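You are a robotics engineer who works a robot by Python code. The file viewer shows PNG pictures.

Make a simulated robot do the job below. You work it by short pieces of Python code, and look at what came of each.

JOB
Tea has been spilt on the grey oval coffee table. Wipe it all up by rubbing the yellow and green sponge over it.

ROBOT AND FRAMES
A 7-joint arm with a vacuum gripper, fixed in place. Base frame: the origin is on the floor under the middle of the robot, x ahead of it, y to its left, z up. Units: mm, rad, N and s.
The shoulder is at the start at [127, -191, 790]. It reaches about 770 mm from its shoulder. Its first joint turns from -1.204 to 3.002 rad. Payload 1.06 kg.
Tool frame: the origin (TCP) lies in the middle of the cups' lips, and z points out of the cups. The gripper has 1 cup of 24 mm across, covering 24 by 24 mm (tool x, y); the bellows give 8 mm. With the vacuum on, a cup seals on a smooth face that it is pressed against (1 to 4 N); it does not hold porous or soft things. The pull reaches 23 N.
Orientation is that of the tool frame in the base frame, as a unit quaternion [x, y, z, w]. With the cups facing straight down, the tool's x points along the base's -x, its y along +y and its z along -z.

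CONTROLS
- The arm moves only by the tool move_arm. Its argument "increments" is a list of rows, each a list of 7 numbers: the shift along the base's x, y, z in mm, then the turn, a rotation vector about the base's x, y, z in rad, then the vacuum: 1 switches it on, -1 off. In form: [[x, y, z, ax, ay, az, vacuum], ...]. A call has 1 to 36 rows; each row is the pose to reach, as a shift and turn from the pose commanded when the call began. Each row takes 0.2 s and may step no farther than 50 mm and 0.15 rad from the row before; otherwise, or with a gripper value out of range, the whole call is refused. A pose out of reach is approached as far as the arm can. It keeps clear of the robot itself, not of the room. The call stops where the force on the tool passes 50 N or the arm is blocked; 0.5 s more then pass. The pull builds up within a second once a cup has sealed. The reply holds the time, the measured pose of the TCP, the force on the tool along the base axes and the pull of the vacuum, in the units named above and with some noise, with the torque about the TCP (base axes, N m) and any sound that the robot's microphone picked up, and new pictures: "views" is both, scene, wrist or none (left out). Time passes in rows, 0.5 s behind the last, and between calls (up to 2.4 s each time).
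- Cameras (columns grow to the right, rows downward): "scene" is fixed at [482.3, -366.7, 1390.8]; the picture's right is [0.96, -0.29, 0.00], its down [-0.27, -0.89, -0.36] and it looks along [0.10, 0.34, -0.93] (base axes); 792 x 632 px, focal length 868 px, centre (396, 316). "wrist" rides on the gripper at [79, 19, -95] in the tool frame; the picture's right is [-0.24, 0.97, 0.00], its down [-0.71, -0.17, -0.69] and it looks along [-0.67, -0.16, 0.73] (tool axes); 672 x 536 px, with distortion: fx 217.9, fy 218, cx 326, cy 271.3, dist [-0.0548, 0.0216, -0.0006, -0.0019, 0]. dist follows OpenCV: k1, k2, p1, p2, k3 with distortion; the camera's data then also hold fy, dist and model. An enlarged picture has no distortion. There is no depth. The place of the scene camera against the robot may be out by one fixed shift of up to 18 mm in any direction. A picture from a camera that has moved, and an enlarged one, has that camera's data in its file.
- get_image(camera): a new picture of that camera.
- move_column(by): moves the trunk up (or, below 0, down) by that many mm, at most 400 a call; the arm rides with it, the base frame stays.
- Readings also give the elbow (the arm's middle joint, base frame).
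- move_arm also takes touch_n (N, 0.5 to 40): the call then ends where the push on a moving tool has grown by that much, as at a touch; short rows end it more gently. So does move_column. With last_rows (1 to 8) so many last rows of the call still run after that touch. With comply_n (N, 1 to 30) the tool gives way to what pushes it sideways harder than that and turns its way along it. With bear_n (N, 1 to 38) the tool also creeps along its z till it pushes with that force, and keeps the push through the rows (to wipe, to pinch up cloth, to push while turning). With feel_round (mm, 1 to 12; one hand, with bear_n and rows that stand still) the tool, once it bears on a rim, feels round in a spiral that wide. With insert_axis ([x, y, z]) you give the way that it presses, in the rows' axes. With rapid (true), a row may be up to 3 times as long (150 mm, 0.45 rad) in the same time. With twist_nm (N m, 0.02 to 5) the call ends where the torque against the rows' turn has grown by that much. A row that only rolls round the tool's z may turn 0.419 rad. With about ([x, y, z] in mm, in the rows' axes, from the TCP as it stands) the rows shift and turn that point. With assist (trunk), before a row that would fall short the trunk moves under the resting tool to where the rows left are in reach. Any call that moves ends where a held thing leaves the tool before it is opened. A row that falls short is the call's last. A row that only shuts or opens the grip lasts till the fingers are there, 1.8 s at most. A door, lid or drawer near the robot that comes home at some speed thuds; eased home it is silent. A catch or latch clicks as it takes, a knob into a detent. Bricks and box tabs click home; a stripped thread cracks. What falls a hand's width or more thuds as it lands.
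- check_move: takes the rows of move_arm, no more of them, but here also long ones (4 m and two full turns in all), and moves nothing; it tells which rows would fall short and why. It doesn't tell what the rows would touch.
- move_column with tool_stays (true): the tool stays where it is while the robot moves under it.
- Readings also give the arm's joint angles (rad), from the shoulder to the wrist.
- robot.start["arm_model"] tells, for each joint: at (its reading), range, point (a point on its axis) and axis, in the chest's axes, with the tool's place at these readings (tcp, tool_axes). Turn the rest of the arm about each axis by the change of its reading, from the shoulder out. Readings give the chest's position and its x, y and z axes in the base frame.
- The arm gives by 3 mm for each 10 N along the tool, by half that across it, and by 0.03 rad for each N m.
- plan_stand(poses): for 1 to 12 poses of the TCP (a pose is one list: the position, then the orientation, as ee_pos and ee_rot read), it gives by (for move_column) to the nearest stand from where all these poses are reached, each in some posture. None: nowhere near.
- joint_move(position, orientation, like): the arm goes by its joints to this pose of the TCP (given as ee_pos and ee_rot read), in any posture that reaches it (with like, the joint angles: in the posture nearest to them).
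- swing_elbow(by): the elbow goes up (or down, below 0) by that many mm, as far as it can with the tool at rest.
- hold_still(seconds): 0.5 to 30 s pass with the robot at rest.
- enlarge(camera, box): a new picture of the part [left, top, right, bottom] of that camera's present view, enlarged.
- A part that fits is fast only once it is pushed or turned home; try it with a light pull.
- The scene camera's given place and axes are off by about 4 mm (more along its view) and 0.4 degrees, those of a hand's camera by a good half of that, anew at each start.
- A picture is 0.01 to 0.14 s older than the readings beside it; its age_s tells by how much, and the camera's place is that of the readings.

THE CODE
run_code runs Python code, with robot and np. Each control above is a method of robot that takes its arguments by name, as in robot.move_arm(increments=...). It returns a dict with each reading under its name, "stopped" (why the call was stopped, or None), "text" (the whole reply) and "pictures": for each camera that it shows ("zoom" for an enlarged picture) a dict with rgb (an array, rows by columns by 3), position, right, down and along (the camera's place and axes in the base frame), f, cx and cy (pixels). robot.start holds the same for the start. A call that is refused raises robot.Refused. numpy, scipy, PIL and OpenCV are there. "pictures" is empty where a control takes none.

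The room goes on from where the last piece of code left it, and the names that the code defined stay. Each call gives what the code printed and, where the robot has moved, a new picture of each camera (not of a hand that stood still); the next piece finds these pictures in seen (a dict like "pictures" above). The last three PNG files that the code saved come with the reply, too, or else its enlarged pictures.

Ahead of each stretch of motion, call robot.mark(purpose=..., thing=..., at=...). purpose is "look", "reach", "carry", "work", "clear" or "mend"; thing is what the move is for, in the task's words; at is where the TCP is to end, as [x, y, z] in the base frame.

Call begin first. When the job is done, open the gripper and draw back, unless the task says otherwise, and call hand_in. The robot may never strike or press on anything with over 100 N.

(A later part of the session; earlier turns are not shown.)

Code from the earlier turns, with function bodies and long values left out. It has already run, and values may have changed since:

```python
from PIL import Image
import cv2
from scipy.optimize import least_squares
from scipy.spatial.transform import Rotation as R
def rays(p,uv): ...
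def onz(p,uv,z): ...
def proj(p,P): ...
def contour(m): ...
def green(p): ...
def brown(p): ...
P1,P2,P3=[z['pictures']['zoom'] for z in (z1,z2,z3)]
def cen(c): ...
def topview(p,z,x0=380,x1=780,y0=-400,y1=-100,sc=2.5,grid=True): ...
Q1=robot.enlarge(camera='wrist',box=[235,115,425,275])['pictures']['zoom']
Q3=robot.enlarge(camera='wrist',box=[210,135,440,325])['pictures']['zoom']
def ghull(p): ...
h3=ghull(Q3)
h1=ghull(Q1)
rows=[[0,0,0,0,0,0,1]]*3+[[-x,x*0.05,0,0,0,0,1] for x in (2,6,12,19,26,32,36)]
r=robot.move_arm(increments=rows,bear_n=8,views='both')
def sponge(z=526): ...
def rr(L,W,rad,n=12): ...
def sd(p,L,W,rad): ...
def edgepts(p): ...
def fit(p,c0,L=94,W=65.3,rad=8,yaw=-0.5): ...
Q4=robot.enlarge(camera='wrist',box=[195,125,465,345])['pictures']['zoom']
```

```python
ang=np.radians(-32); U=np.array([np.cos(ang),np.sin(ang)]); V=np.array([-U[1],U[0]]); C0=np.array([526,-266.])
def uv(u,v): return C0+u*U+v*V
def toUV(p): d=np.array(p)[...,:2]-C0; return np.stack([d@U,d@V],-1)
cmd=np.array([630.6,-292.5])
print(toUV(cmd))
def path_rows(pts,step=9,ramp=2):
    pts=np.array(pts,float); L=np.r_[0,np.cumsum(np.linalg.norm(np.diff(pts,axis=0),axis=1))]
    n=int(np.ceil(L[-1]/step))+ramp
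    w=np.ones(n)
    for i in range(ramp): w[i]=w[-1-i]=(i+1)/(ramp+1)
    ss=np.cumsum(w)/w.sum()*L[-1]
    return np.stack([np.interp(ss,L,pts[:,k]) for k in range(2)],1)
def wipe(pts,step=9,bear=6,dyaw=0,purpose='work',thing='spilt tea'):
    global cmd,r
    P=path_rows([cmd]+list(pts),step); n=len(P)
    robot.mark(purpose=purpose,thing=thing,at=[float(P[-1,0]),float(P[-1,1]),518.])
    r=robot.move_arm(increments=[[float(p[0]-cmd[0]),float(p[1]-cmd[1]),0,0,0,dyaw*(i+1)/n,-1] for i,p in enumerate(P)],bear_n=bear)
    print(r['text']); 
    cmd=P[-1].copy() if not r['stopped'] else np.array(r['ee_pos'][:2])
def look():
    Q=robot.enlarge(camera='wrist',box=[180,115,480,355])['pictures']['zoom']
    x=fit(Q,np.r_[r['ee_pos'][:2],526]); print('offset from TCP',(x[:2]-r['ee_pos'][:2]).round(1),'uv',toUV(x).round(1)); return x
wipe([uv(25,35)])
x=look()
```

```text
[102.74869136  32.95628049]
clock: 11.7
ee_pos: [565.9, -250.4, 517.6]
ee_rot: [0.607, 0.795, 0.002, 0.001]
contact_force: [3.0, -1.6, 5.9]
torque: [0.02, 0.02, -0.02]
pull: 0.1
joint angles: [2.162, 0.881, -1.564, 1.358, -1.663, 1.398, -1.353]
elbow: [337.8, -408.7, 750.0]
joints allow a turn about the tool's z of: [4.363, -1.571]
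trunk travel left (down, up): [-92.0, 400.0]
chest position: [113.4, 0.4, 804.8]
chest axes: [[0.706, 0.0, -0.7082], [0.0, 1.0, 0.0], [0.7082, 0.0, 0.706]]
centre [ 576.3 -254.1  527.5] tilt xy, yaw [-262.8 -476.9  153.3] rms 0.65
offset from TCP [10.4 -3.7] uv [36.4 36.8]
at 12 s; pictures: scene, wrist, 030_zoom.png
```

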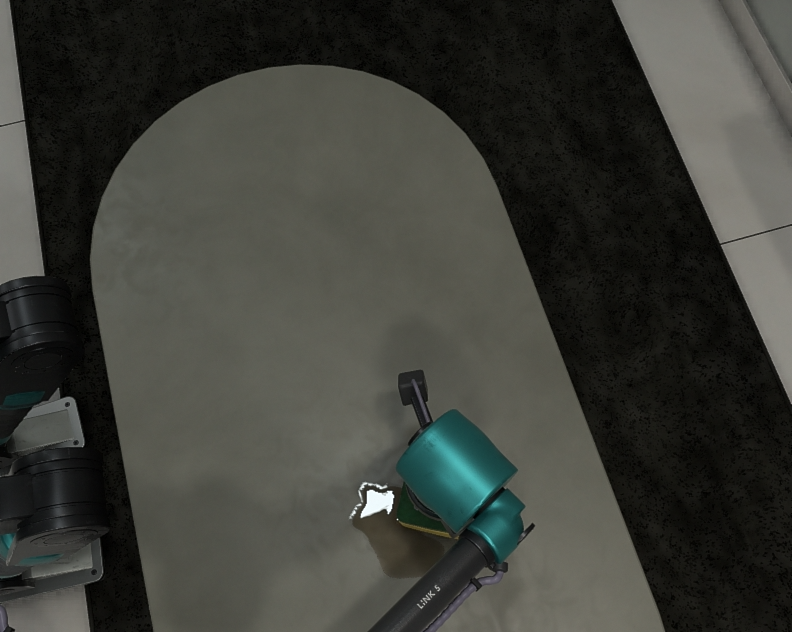

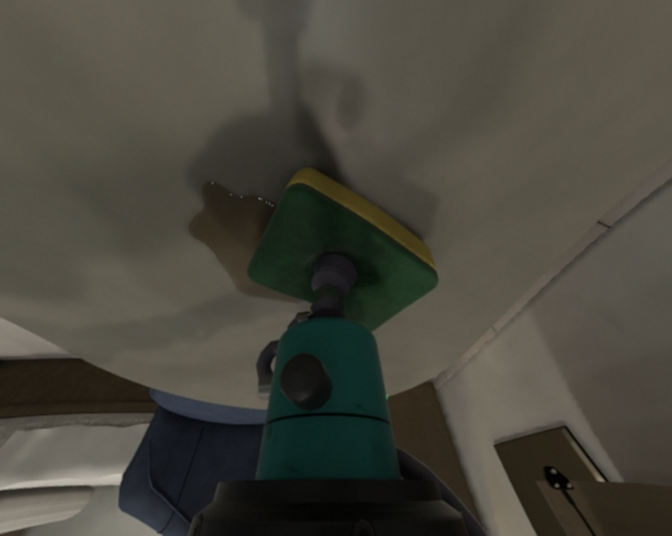

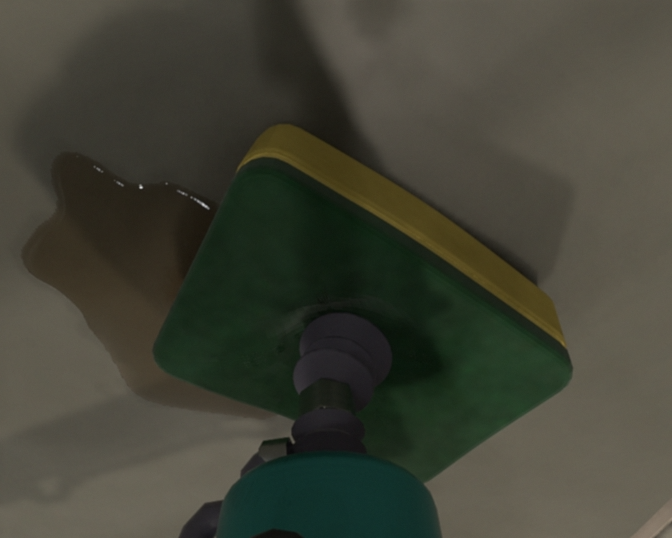

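```python
def fit(p,c0,L=94,W=65.3,rad=8,yaw=-0.55):
    d=rays(p,edgepts(p))
    def res(x):
        M=(R.from_rotvec([x[3],x[4],0])*R.from_rotvec([0,0,x[5]])).as_matrix()
        n=M[:,2]; t=((x[:3]-p['position'])@n)/(d@n)
        P=(p['position']+d*t[:,None]-x[:3])@M
        return sd(P[:,:2],L,W,rad)
    lb=[-1e4]*3+[-.6,-.6,-2.2]; ub=[1e4]*3+[.6,.6,1.2]
    o=min((least_squares(res,np.r_[c0,0,0,yaw+dy],loss='soft_l1',f_scale=0.4,bounds=(lb,ub),x_scale=[10,10,10,.1,.1,.1]) for dy in (0,-0.6,0.6)),key=lambda o:round(o.cost,1))
    print('centre',o.x[:3].round(1),'tilt xy, yaw',np.degrees(o.x[3:]).round(1),'rms',np.sqrt(np.mean(o.fun**2)).round(2)); return o.x
wipe([uv(-35,33),uv(-48,28),uv(-51,21),uv(-46,12),uv(-32,3),uv(-10,-3),uv(35,-10)])
x=look()
```

```text
clock: 16.6
ee_pos: [550.4, -293.5, 516.4]
ee_rot: [0.607, 0.795, 0.0, 0.001]
contact_force: [0.9, -1.0, 2.4]
torque: [0.03, 0.0, -0.05]
pull: 0.1
joint angles: [2.128, 0.997, -1.532, 1.393, -1.669, 1.398, -1.436]
elbow: [309.7, -427.8, 748.7]
joints allow a turn about the tool's z of: [4.363, -1.571]
trunk travel left (down, up): [-92.0, 400.0]
chest position: [113.5, 0.4, 804.7]
chest axes: [[0.706, 0.0, -0.7083], [0.0, 1.0, 0.0], [0.7083, 0.0, 0.706]]
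Traceback (most recent call last):
  File "code13", line 13, in <module>
    x=look()
  File "code12", line 23, in look
    x=fit(Q,np.r_[r['ee_pos'][:2],526]); print('offset from TCP',(x[:2]-r['ee_pos'][:2]).round(1),'uv',toUV(x).round(1)); return x
  File "code13", line 3, in fit
    d=rays(p,edgepts(p))
             ~~~~~~~^^^
  File "code11", line 16, in edgepts
    pts=np.vstack([c.reshape(-1,2) for c in cs_ if cv2.contourArea(c)>800]).astype(np.float32)
        ~~~~~~~~~^^^^^^^^^^^^^^^^^^^^^^^^^^^^^^^^^^^^^^^^^^^^^^^^^^^^^^^^^^
ValueError: need at least one array to concatenate
at 17 s; pictures: scene, wrist, 033_zoom.png
```

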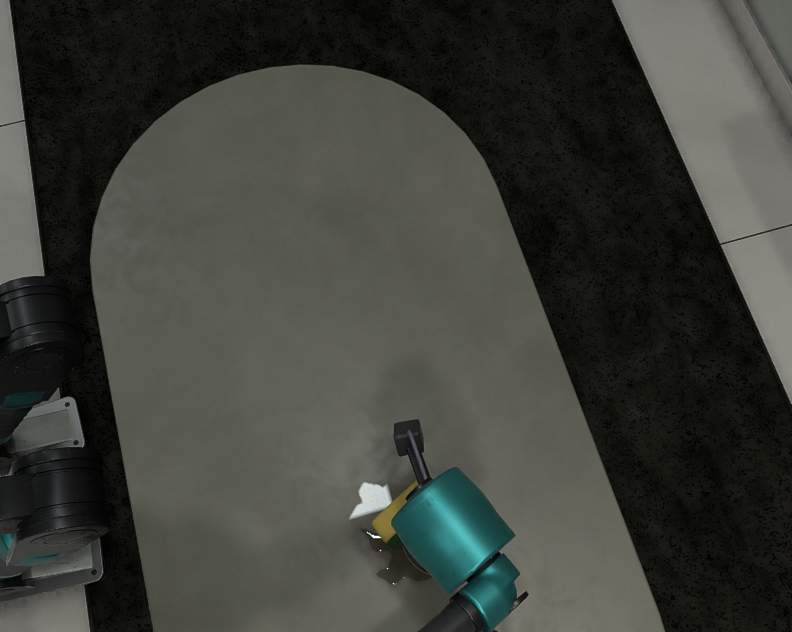

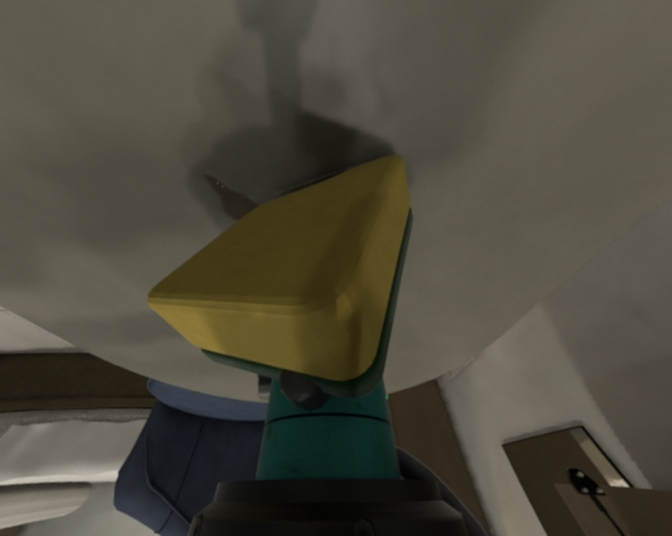

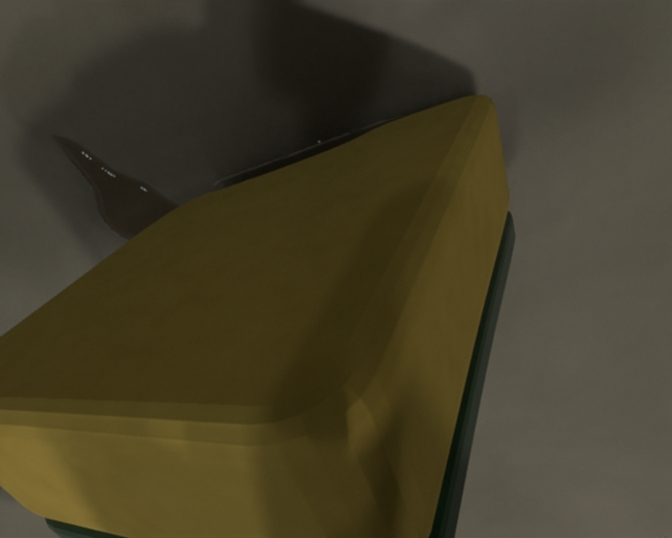

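```python
Wt=seen['wrist']; St=seen['scene']
A1=robot.enlarge(camera='scene',box=[330,465,490,595])['pictures']['zoom']
A2=robot.enlarge(camera='wrist',box=[120,130,460,420])['pictures']['zoom']
def bright(p,g=0.65): return (255*(p['rgb']/255.)**g).astype(np.uint8)
Image.fromarray(bright(A1)).save('a1.png'); Image.fromarray(bright(A2)).resize((1344,1076),Image.BICUBIC).save('a2.png')
print({a:b for a,b in A2.items() if a!='rgb'})
```

```text
{'position': array([ 547.4, -212. ,  611. ]), 'right': array([0.9995, 0.03  , 0.001 ]), 'down': array([ 0.0211, -0.7274,  0.6859]), 'along': array([ 0.0213, -0.6856, -0.7277]), 'f': 390.4, 'cx': 401.1, 'cy': 261.3, 'age_s': 0.017}
at 17 s; pictures: a1.png, a2.png
```

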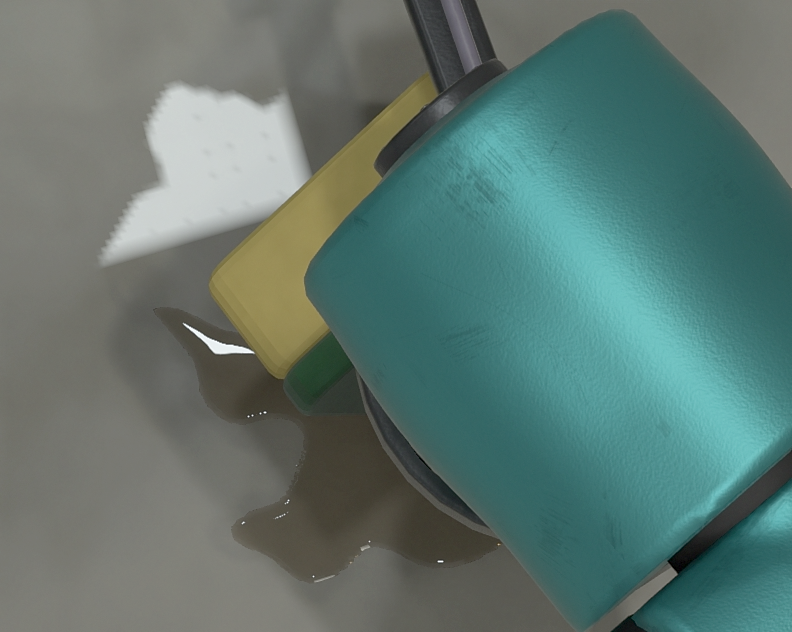

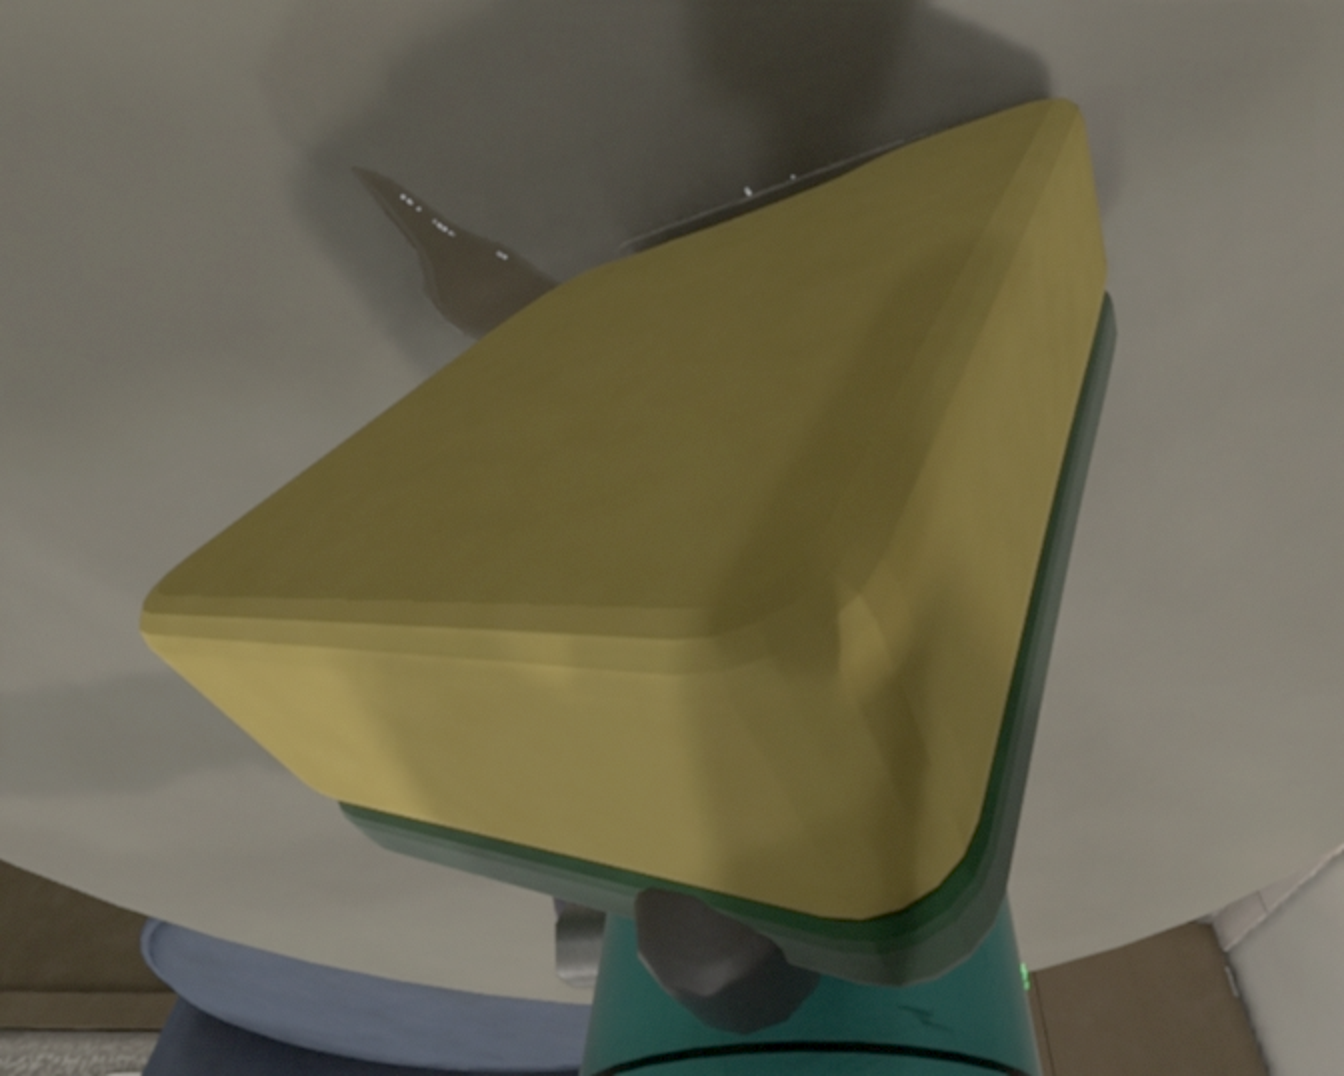

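```python
def yellow(p):
    a=cv2.GaussianBlur(p['rgb'],(0,0),1).astype(float)
    return (a[...,2]<a[...,0]*0.5)&(a[...,0]>a[...,1])&(a[...,0]>40)
Aw=robot.enlarge(camera='wrist',box=[120,130,460,420])['pictures']['zoom']
yc=contour(yellow(Aw))[::6]
def model(L,W,H,ch=2.0,rad=8):
    return np.vstack([rr(L-2*ch,W-2*ch,rad-ch),rr(L,W,rad)+[0,0,ch],rr(L,W,rad)+[0,0,H]])
def hd(pts,h):
    h=cv2.convexHull(h.astype(np.float32)).reshape(-1,2).astype(float)
    e=np.roll(h,-1,0)-h; n=np.stack([e[:,1],-e[:,0]],1); n/=np.linalg.norm(n,axis=1)[:,None]+1e-9
    if ((h.mean(0)-h[0])@n[0])>0: n=-n
    return (pts@n.T-(h*n).sum(1)).max(1)
def pose(x): return (R.from_euler('ZYZ',x[3:6])).as_matrix()
def resb(x):
    return hd(yc,proj(Aw,model(94,65.3,x[6])@pose(x).T+x[:3]))
outs=[]
for tilt in (1.0,1.3,1.55):
  for sp in (0,1.57):
    o=least_squares(resb,[530,-255,540,np.radians(-62),tilt,sp,26],diff_step=None,jac='3-point',x_scale=[10,10,10,.1,.1,.1,5],loss='soft_l1')
    from scipy.optimize import minimize
    m_=minimize(lambda x:np.mean(resb(x)**2),o.x,method='Powell')
    outs.append((m_.fun,m_.x)); print(round(m_.fun,2),m_.x[:3].round(1),np.degrees(m_.x[3:6]).round(1),m_.x[6].round(1))
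```

```text
70.29 [ 534.1 -249.   534.1] [-59.2  71.2  17.7] 32.2
21.94 [ 521.7 -255.6  547.9] [-59.9  84.2 113.4] 18.6
8.05 [ 537.5 -249.5  537.9] [-67.9  79.5  19.5] 22.8
21.94 [ 521.7 -255.6  547.9] [-59.9  84.2 113.5] 18.6
8.05 [ 537.5 -249.5  537.9] [-67.9  79.5  19.5] 22.8
21.94 [ 521.7 -255.6  547.9] [-59.9  84.2 113.4] 18.6
at 17 s; pictures: 037_zoom.png
```

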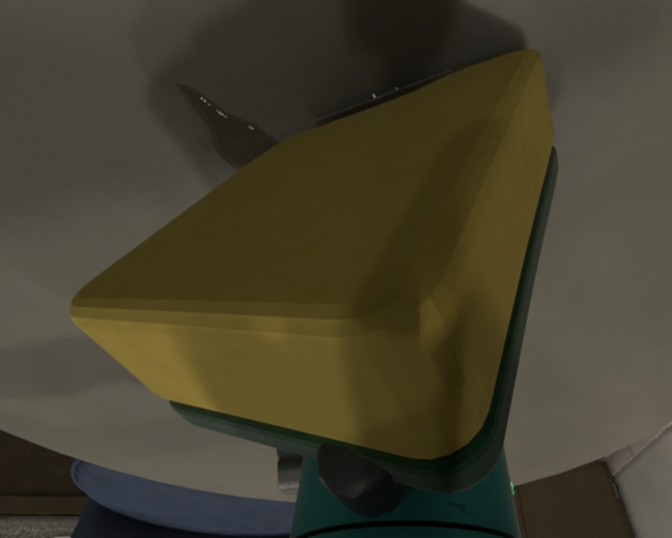

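```python
xb=min(outs,key=lambda o:o[0])[1]; M=pose(xb)
print(M.round(2))
def corners(x):
    M=pose(x)
    for a in (1,-1):
        for b in (1,-1):
            print(a,b,[(x[:3]+M@[a*47,b*32.6,h]).round(0).tolist() for h in (0,x[6]+6)])
corners(xb); print(); corners(outs[1][1])
print('TCP in sponge frame',(M.T@(np.array(r['ee_pos'])-xb[:3])).round(1))
def overlay(p,x,shift=(0,0,0)):
    im=bright(p).copy(); M=pose(x)
    for h,c in ((0,(255,0,0)),(x[6],(0,0,255)),(x[6]+6,(0,255,255))):
        q=proj(p,(rr(94,65.3,8)+[0,0,h])@M.T+x[:3]-shift)
        cv2.polylines(im,[q.round().astype(np.int32)],True,c,1)
    q=proj(p,np.array(r['ee_pos'])-shift)[0]; cv2.circle(im,tuple(q.astype(int)),4,(255,255,255),-1)
    return im
Image.fromarray(np.hstack([overlay(Aw,xb),overlay(Aw,outs[1][1])])).save('o1.png')
Image.fromarray(np.hstack([overlay(A1,xb,np.array([3,-5,-4])),overlay(A1,outs[1][1],np.array([3,-5,-4]))])).save('o2.png')
```

```text
[[ 0.37  0.85  0.37]
 [-0.03  0.41 -0.91]
 [-0.93  0.33  0.18]]
1 1 [[583.0, -238.0, 505.0], [593.0, -264.0, 510.0]]
1 -1 [[527.0, -265.0, 484.0], [538.0, -291.0, 489.0]]
-1 1 [[548.0, -235.0, 592.0], [558.0, -261.0, 597.0]]
-1 -1 [[492.0, -261.0, 571.0], [503.0, -288.0, 576.0]]

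1 1 [[545.0, -236.0, 596.0], [558.0, -257.0, 599.0]]
1 -1 [[571.0, -228.0, 537.0], [583.0, -250.0, 539.0]]
-1 1 [[473.0, -283.0, 559.0], [485.0, -304.0, 562.0]]
-1 -1 [[498.0, -275.0, 500.0], [510.0, -296.0, 502.0]]
TCP in sponge frame [ 26.3 -14.1  40.9]
at 17 s; pictures: o1.png, o2.png
```

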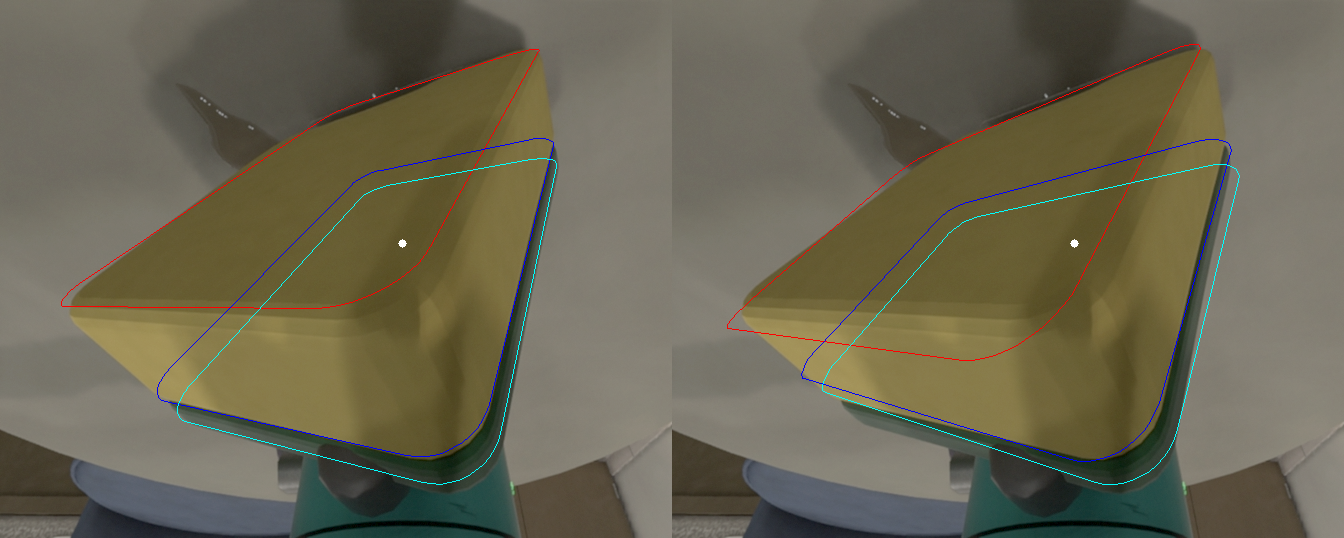

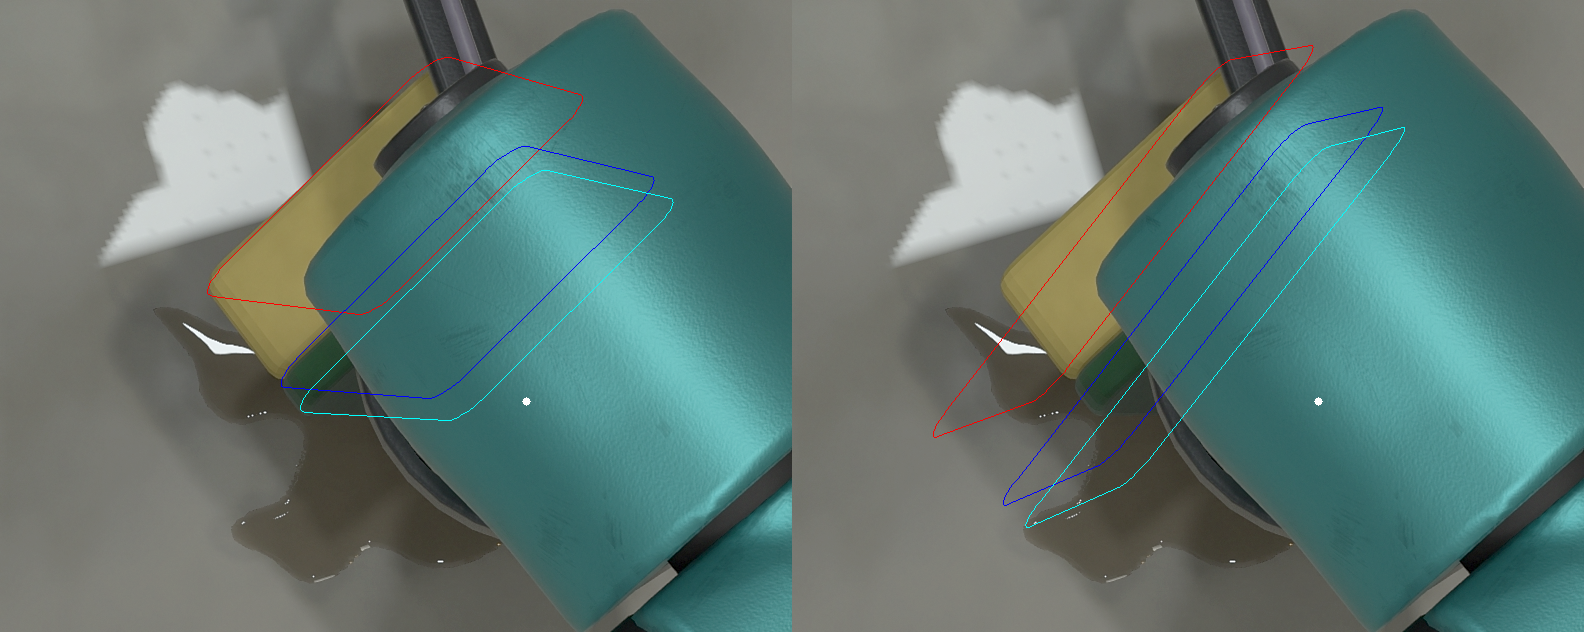

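```python
dirb=np.array([-0.42,0.907])
hs=[2,6,11,16,21,26,31,36,41,45,49,52,54]; zs=[0,1.5,3.5,5.5,7.5,9,10,11,12,14,17,21,25]
robot.mark(purpose='mend',thing='yellow and green sponge',at=[float(cmd[0]+dirb[0]*54),float(cmd[1]+dirb[1]*54),541.])
r=robot.move_arm(increments=[[float(dirb[0]*h),float(dirb[1]*h),z,0,0,0,-1] for h,z in zip(hs,zs)],touch_n=15); print(r['text'])
cmd=cmd+dirb*54
```

```text
clock: 19.9
ee_pos: [525.8, -245.3, 540.4]
ee_rot: [0.606, 0.795, -0.001, 0.001]
contact_force: [1.0, -0.5, -0.7]
torque: [-0.01, 0.03, -0.01]
pull: 0.0
joint angles: [2.162, 0.984, -1.513, 1.581, -1.684, 1.466, -1.237]
elbow: [315.7, -428.0, 752.6]
joints allow a turn about the tool's z of: [4.189, -1.745]
trunk travel left (down, up): [-92.0, 400.0]
chest position: [113.6, 0.4, 804.7]
chest axes: [[0.7059, 0.0, -0.7084], [0.0, 1.0, 0.0], [0.7084, 0.0, 0.7059]]
at 20 s; pictures: scene, wrist
```

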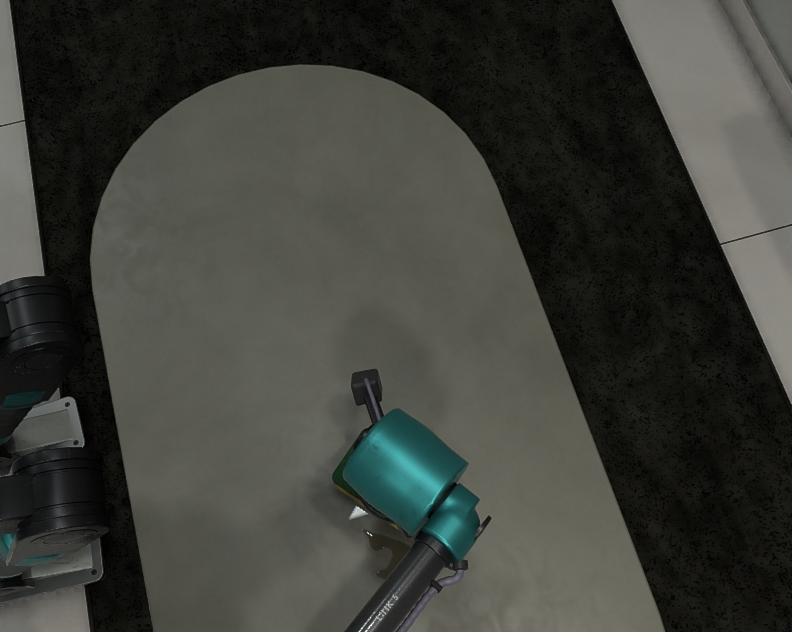

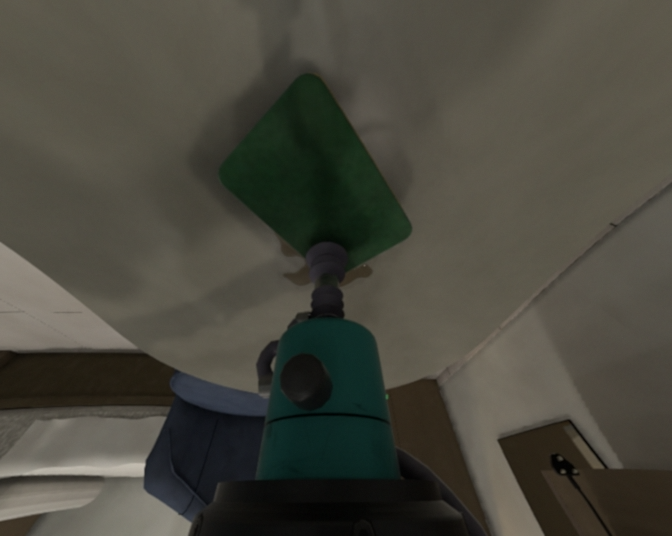

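```python
Q=robot.enlarge(camera='wrist',box=[170,55,470,305])['pictures']['zoom']
x=fit(Q,[520,-220,526],yaw=-0.8)
print(cv2.minAreaRect(onz(Q,ghull(Q),525.5)[:,:2].astype(np.float32)))
Qt=robot.enlarge(camera='wrist',box=[260,215,400,315])['pictures']['zoom']
SH=np.array([3,-5,-4.])
def fixs(p): q=dict(p); q['position']=p['position']+SH; q['rgb']=bright(p); return q
def br(p): q=dict(p); q['rgb']=bright(p); return q
kw=dict(x0=440,x1=620,y0=-350,y1=-170,sc=3)
Image.fromarray(np.hstack([topview(fixs(A1),494,**kw),topview(br(Qt),494,**kw),topview(fixs(P2),494,**kw)])).save('t.png')
Image.fromarray(bright(Qt)).save('qt.png')
```

```text
centre [ 522.9 -219.3  525.8] tilt xy, yaw [  0.5  -1.5 -49.6] rms 0.22
((523.4685668945312, -219.62896728515625), (65.215576171875, 95.35333251953125), 40.45120620727539)
at 20 s; pictures: t.png, qt.png
```

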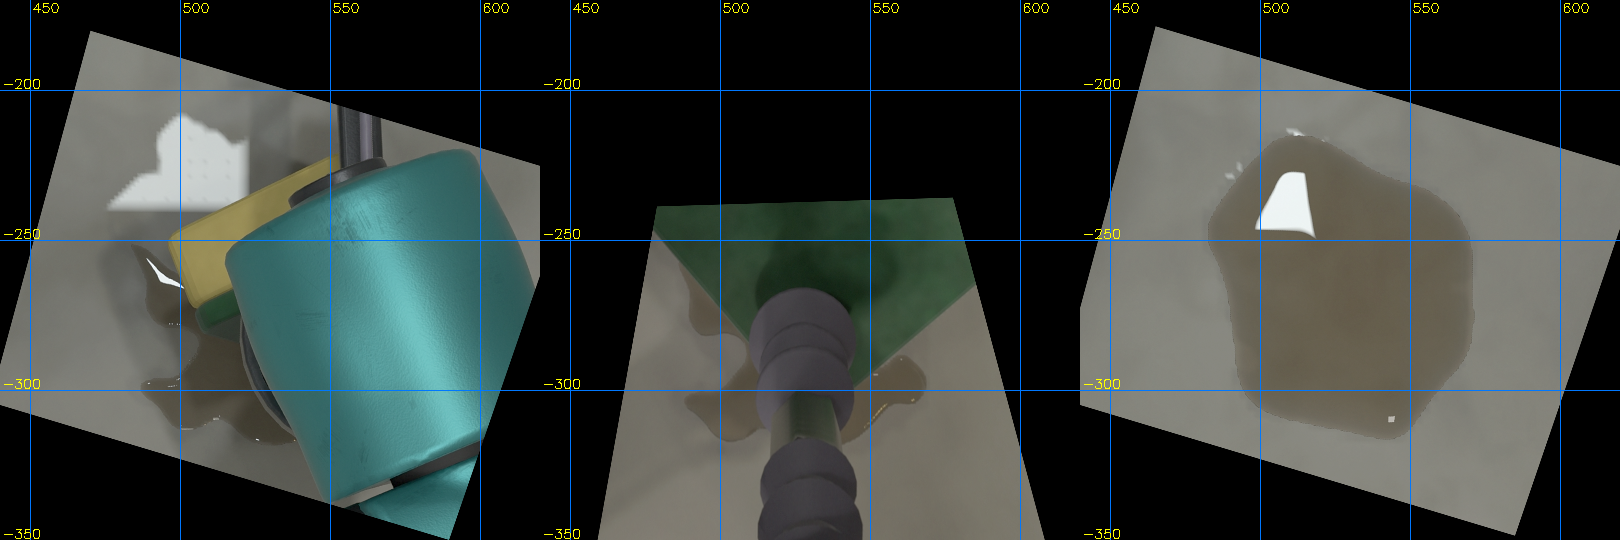

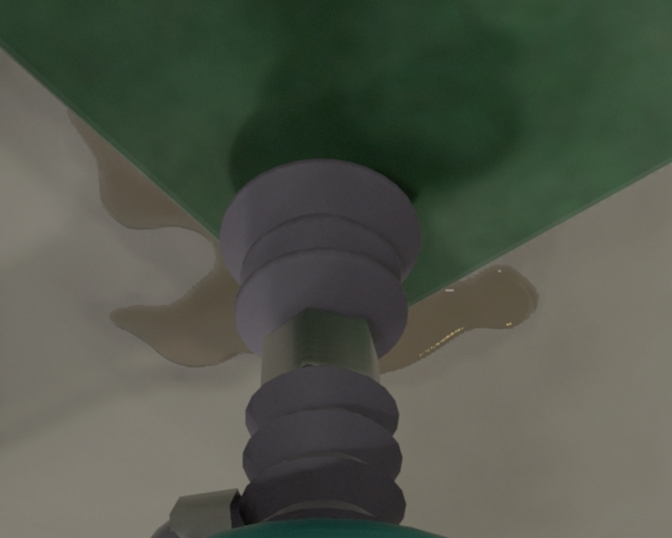

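```python
seat=np.array([528.,-207.5]); d=seat-cmd
robot.mark(purpose='reach',thing='yellow and green sponge',at=[528,-207.5,520])
fr=[(0.15,0),(0.5,-1),(0.85,-4),(1,-9),(1,-14),(1,-18),(1,-20.5)]
r=robot.move_arm(increments=[[float(d[0]*f),float(d[1]*f),z,0,0,0,-1] for f,z in fr]); print(r['ee_pos'],r['contact_force'])
cmd=seat.copy()
def look(box=[170,105,490,365]):
    Q=robot.enlarge(camera='wrist',box=box)['pictures']['zoom']
    x=fit(Q,np.r_[r['ee_pos'][:2],526]); o=np.array(r['ee_pos'][:2])-x[:2]
    u=np.array([np.cos(x[5]),np.sin(x[5])])
    print('TCP from centre',o.round(1),'in sponge axes',np.round([o@u,o@[-u[1],u[0]]],1)); return x
x=look()
wipe([cmd+[-12,-38]],step=8,bear=5,dyaw=0.17)
x=look()
```

```text
[526.2, -208.1, 520.2] [0.0, 0.1, 5.5]
centre [ 541.5 -170.5  643.3] tilt xy, yaw [-23.9 -18.  -30.9] rms 0.0
TCP from centre [-15.3 -37.6] in sponge axes [  6.1 -40.1]
clock: 23.2
ee_pos: [516.3, -245.0, 521.6]
ee_rot: [0.539, 0.842, 0.003, 0.001]
contact_force: [0.4, 2.5, 4.2]
torque: [0.02, 0.01, 0.02]
pull: 0.1
joint angles: [2.114, 1.002, -1.513, 1.616, -1.709, 1.424, -1.386]
elbow: [311.6, -431.7, 748.6]
joints allow a turn about the tool's z of: [4.363, -1.571]
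trunk travel left (down, up): [-92.0, 400.0]
chest position: [113.4, 0.5, 804.8]
chest axes: [[0.7061, -0.0001, -0.7081], [0.0, 1.0, -0.0002], [0.7081, 0.0002, 0.7061]]
centre [ 517.6 -244.8  526.7] tilt xy, yaw [  8.7  -2.6 -42. ] rms 1.32
TCP from centre [-1.3 -0.2] in sponge axes [-0.9 -1. ]
at 23 s; pictures: scene, wrist, 043_zoom.png, 045_zoom.png
```

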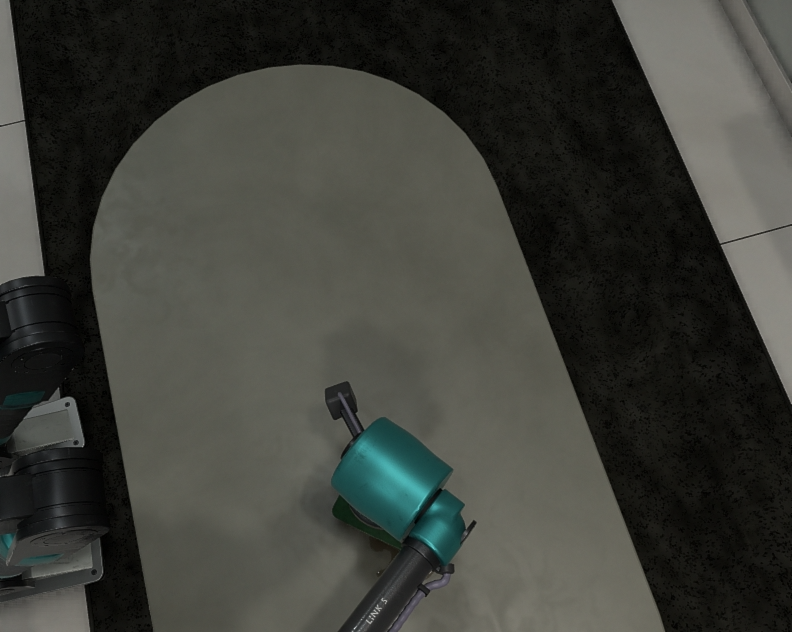

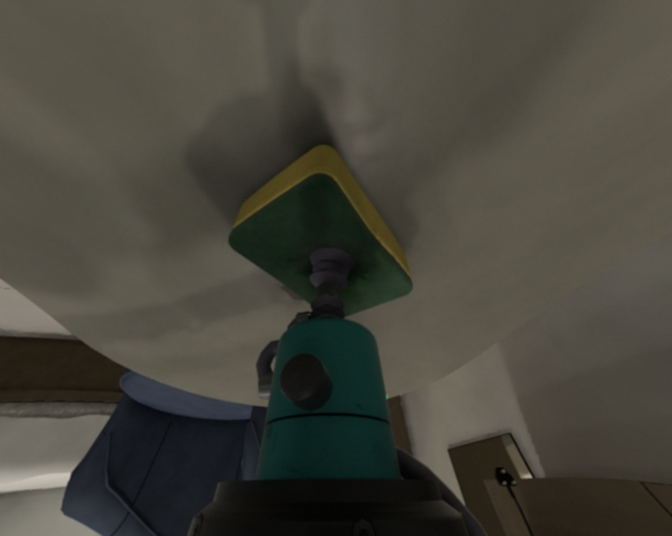

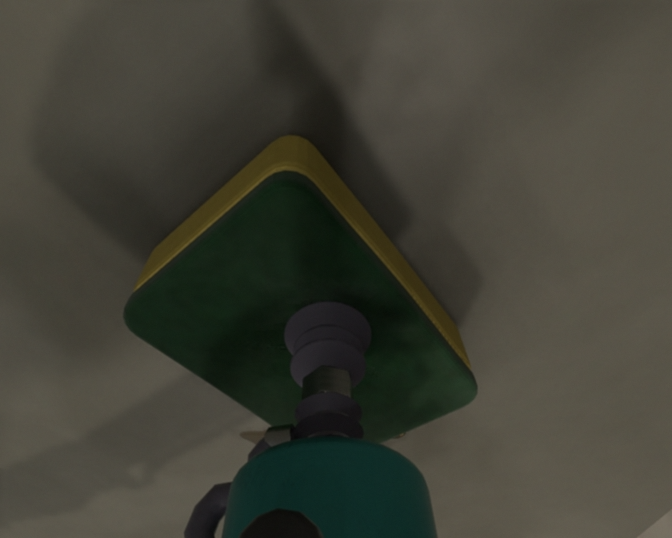

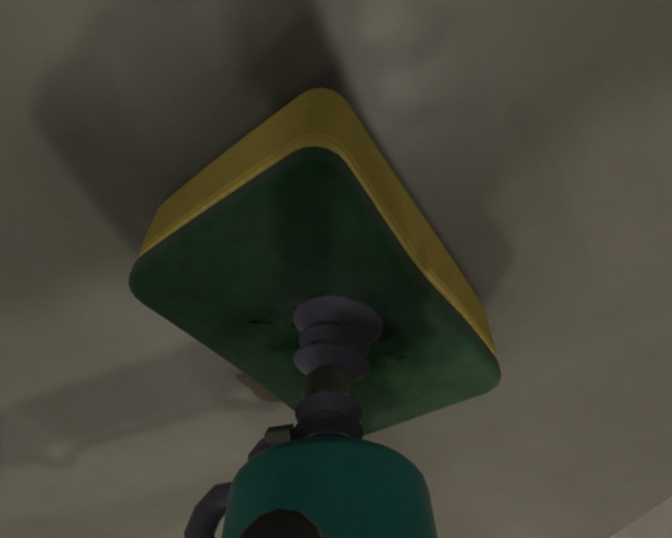

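```python
Qn=robot.enlarge(camera='wrist',box=[170,105,490,365])['pictures']['zoom']
for z in (494,498,502,506): print('bottom',z,onz(Qn,[[320,88],[160,205]],z).round(1).tolist())
for z in (522,526,530,534,538): print('top',z,onz(Qn,[[318,147],[130,283],[500,378]],z).round(1).tolist())
Image.fromarray(bright(Qn)).resize((1344,1076),Image.BICUBIC).save('qn.png')
An=robot.enlarge(camera='scene',box=[310,465,470,595])['pictures']['zoom']
Image.fromarray(bright(An)).save('an.png')
Image.fromarray(np.hstack([topview(fixs(An),526,**kw),topview(br(Qn),526,**kw),topview(br(Qn),494,**kw)])).save('t.png')
```

```text
bottom 494 [[504.1, -191.7, 494.0], [463.3, -231.2, 494.0]]
bottom 498 [[503.9, -190.8, 498.0], [464.5, -229.0, 498.0]]
bottom 502 [[503.8, -189.9, 502.0], [465.6, -226.9, 502.0]]
bottom 506 [[503.6, -189.0, 506.0], [466.8, -224.7, 506.0]]
top 522 [[504.7, -196.3, 522.0], [462.5, -239.9, 522.0], [575.8, -255.4, 522.0]]
top 526 [[504.5, -195.0, 526.0], [464.1, -236.7, 526.0], [572.5, -251.6, 526.0]]
top 530 [[504.2, -193.6, 530.0], [465.6, -233.5, 530.0], [569.3, -247.7, 530.0]]
top 534 [[504.0, -192.3, 534.0], [467.2, -230.3, 534.0], [566.1, -243.9, 534.0]]
top 538 [[503.8, -190.9, 538.0], [468.8, -227.1, 538.0], [562.9, -240.1, 538.0]]
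at 23 s; pictures: qn.png, an.png, t.png
```

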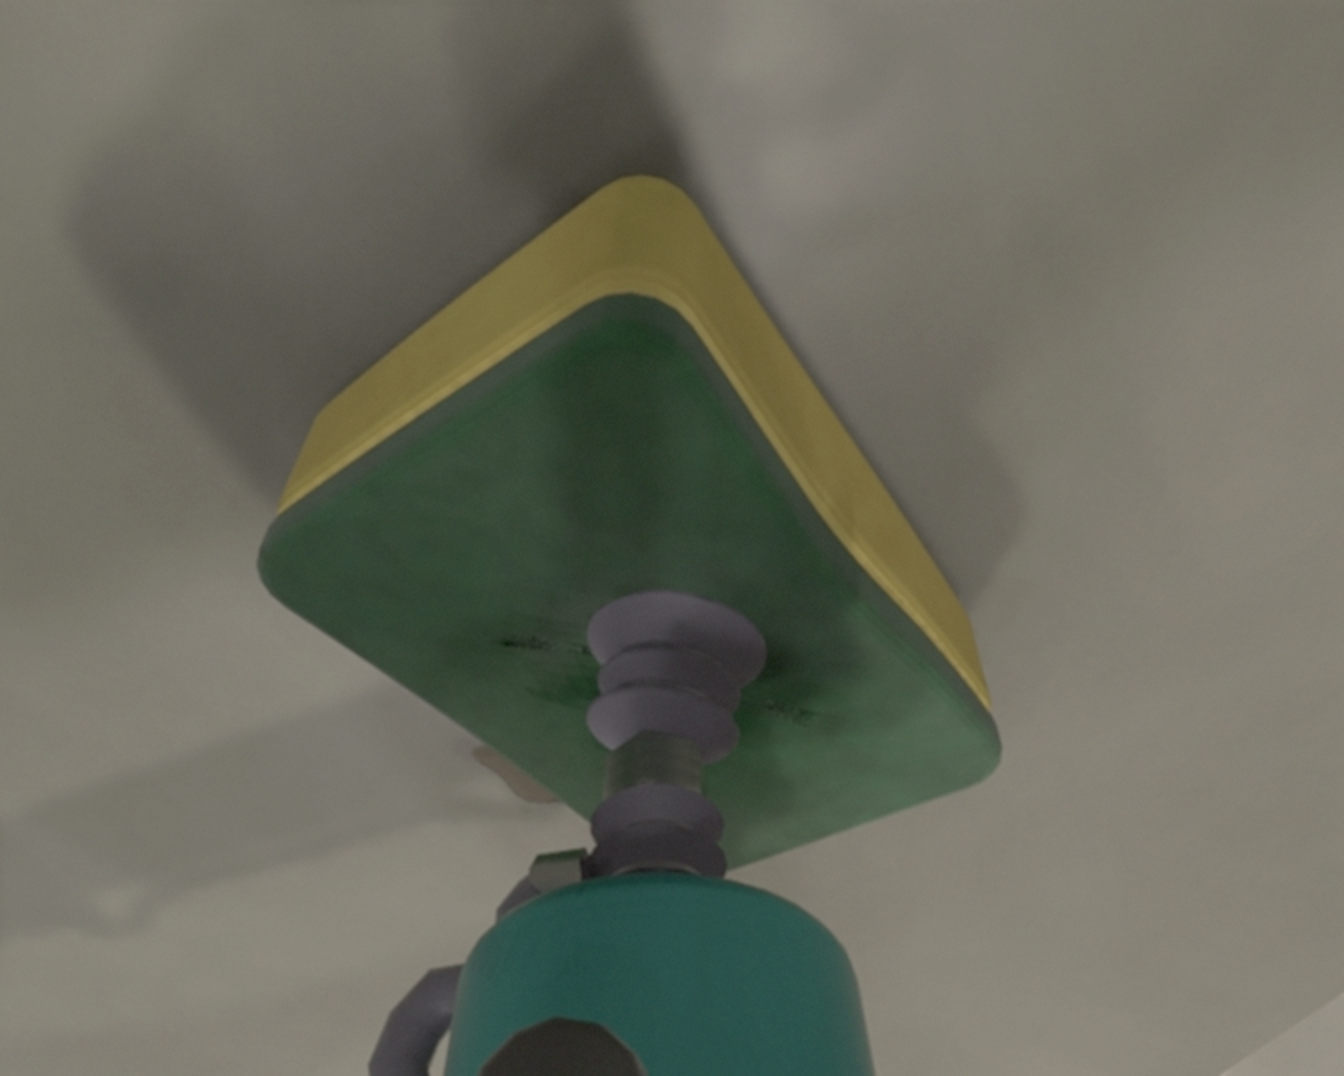

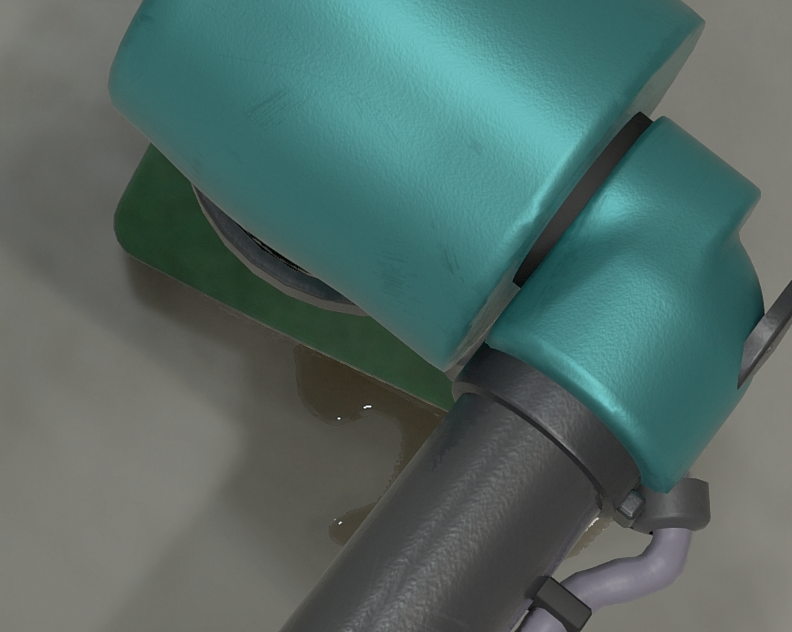

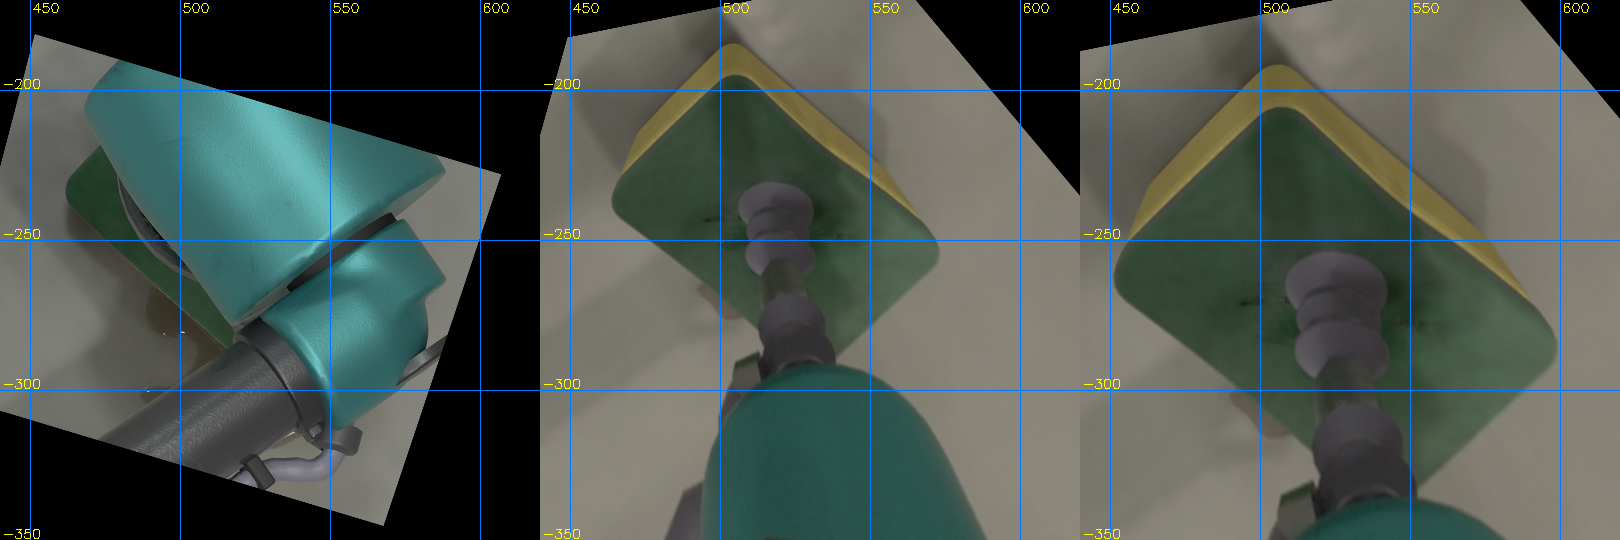

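```python
def fit(p,c0,L=94,W=65.3,rad=8,yaw=-0.7):
    d=rays(p,edgepts(p))
    def res(x):
        M=(R.from_rotvec([x[3],x[4],0])*R.from_rotvec([0,0,x[5]])).as_matrix()
        n=M[:,2]; t=((x[:3]-p['position'])@n)/(d@n)
        P=(p['position']+d*t[:,None]-x[:3])@M
        return sd(P[:,:2],L,W,rad)
    lb=[-1e4,-1e4,515,-.7,-.7,-2.2]; ub=[1e4,1e4,548,.7,.7,1.2]
    o=min((least_squares(res,np.r_[c0,0,0,yaw+dy],loss='soft_l1',f_scale=0.4,bounds=(lb,ub),x_scale=[10,10,10,.1,.1,.1]) for dy in (0,-0.5,0.5)),key=lambda o:round(o.cost,1))
    print('centre',o.x[:3].round(1),'tilt xy, yaw',np.degrees(o.x[3:]).round(1),'rms',np.sqrt(np.mean(o.fun**2)).round(2)); return o.x
wipe([cmd+[0,-27]],step=7,bear=5)
x=look()
```

```text
clock: 24.8
ee_pos: [515.0, -271.4, 520.5]
ee_rot: [0.538, 0.843, 0.003, 0.001]
contact_force: [0.1, 3.5, 3.6]
torque: [0.01, 0.0, 0.01]
pull: 0.0
joint angles: [2.105, 1.059, -1.504, 1.595, -1.698, 1.415, -1.466]
elbow: [293.5, -439.4, 750.0]
joints allow a turn about the tool's z of: [4.363, -1.396]
trunk travel left (down, up): [-92.0, 400.0]
chest position: [113.4, 0.6, 804.8]
chest axes: [[0.7061, -0.0002, -0.7081], [0.0, 1.0, -0.0003], [0.7081, 0.0002, 0.7061]]
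centre [ 516.5 -272.8  526.6] tilt xy, yaw [  8.3  -1.5 -42. ] rms 0.78
TCP from centre [-1.5  1.4] in sponge axes [-2.1  0. ]
at 25 s; pictures: scene, wrist, 050_zoom.png
```

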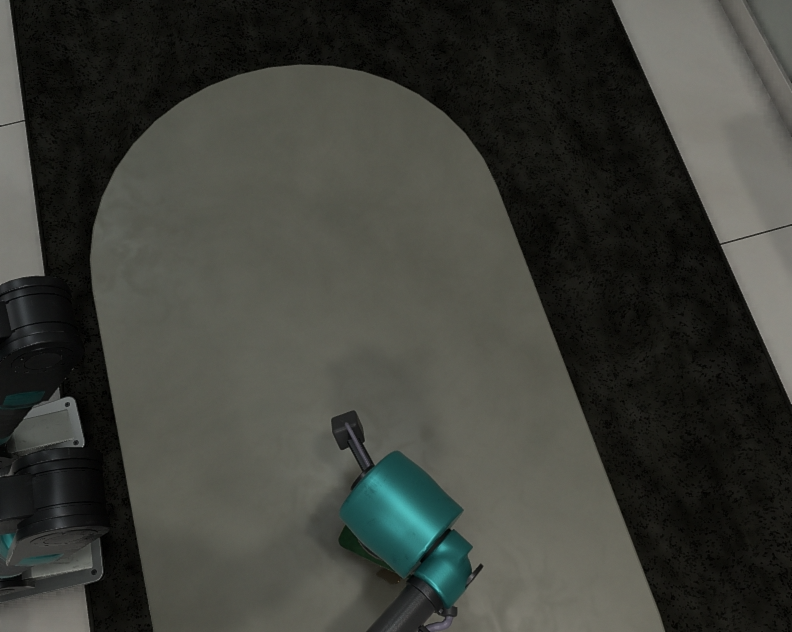

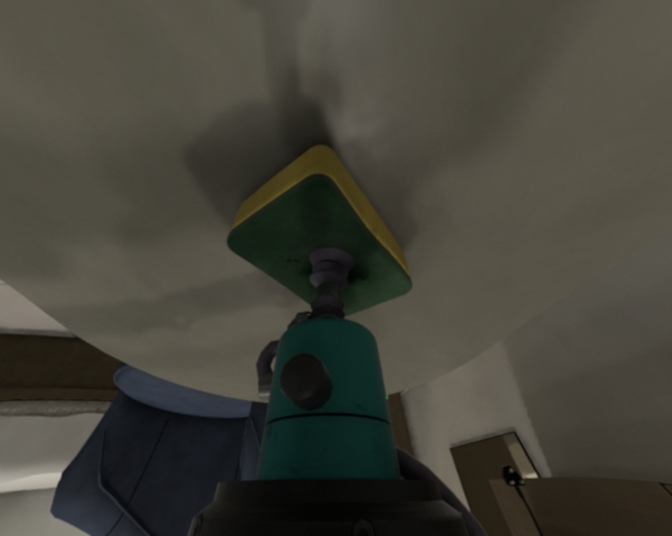

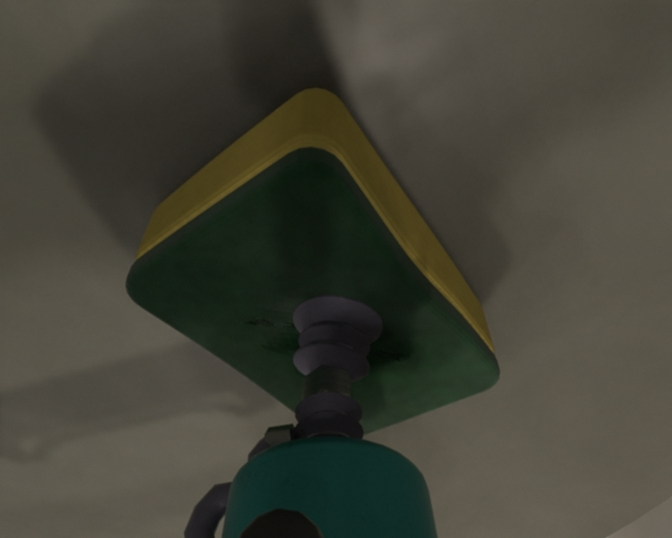

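```python
wipe([cmd+[-3,-34]],step=7,bear=5)
x=look()
An=robot.enlarge(camera='scene',box=[310,465,490,615])['pictures']['zoom']
```

```text
clock: 26.6
ee_pos: [511.5, -304.9, 520.6]
ee_rot: [0.538, 0.843, 0.003, 0.001]
contact_force: [0.3, 2.9, 4.9]
torque: [-0.03, 0.0, 0.02]
pull: 0.1
joint angles: [2.089, 1.129, -1.492, 1.567, -1.684, 1.401, -1.564]
elbow: [277.8, -451.9, 753.8]
joints allow a turn about the tool's z of: [4.538, -1.396]
trunk travel left (down, up): [-92.0, 400.0]
chest position: [113.4, 0.6, 804.8]
chest axes: [[0.7061, -0.0002, -0.7082], [0.0, 1.0, -0.0003], [0.7082, 0.0002, 0.7061]]
centre [ 514.2 -305.8  525.6] tilt xy, yaw [  8.7  -2.3 -40.8] rms 1.34
TCP from centre [-2.7  0.9] in sponge axes [-2.6 -1.1]
at 27 s; pictures: scene, wrist, 053_zoom.png, 054_zoom.png
```

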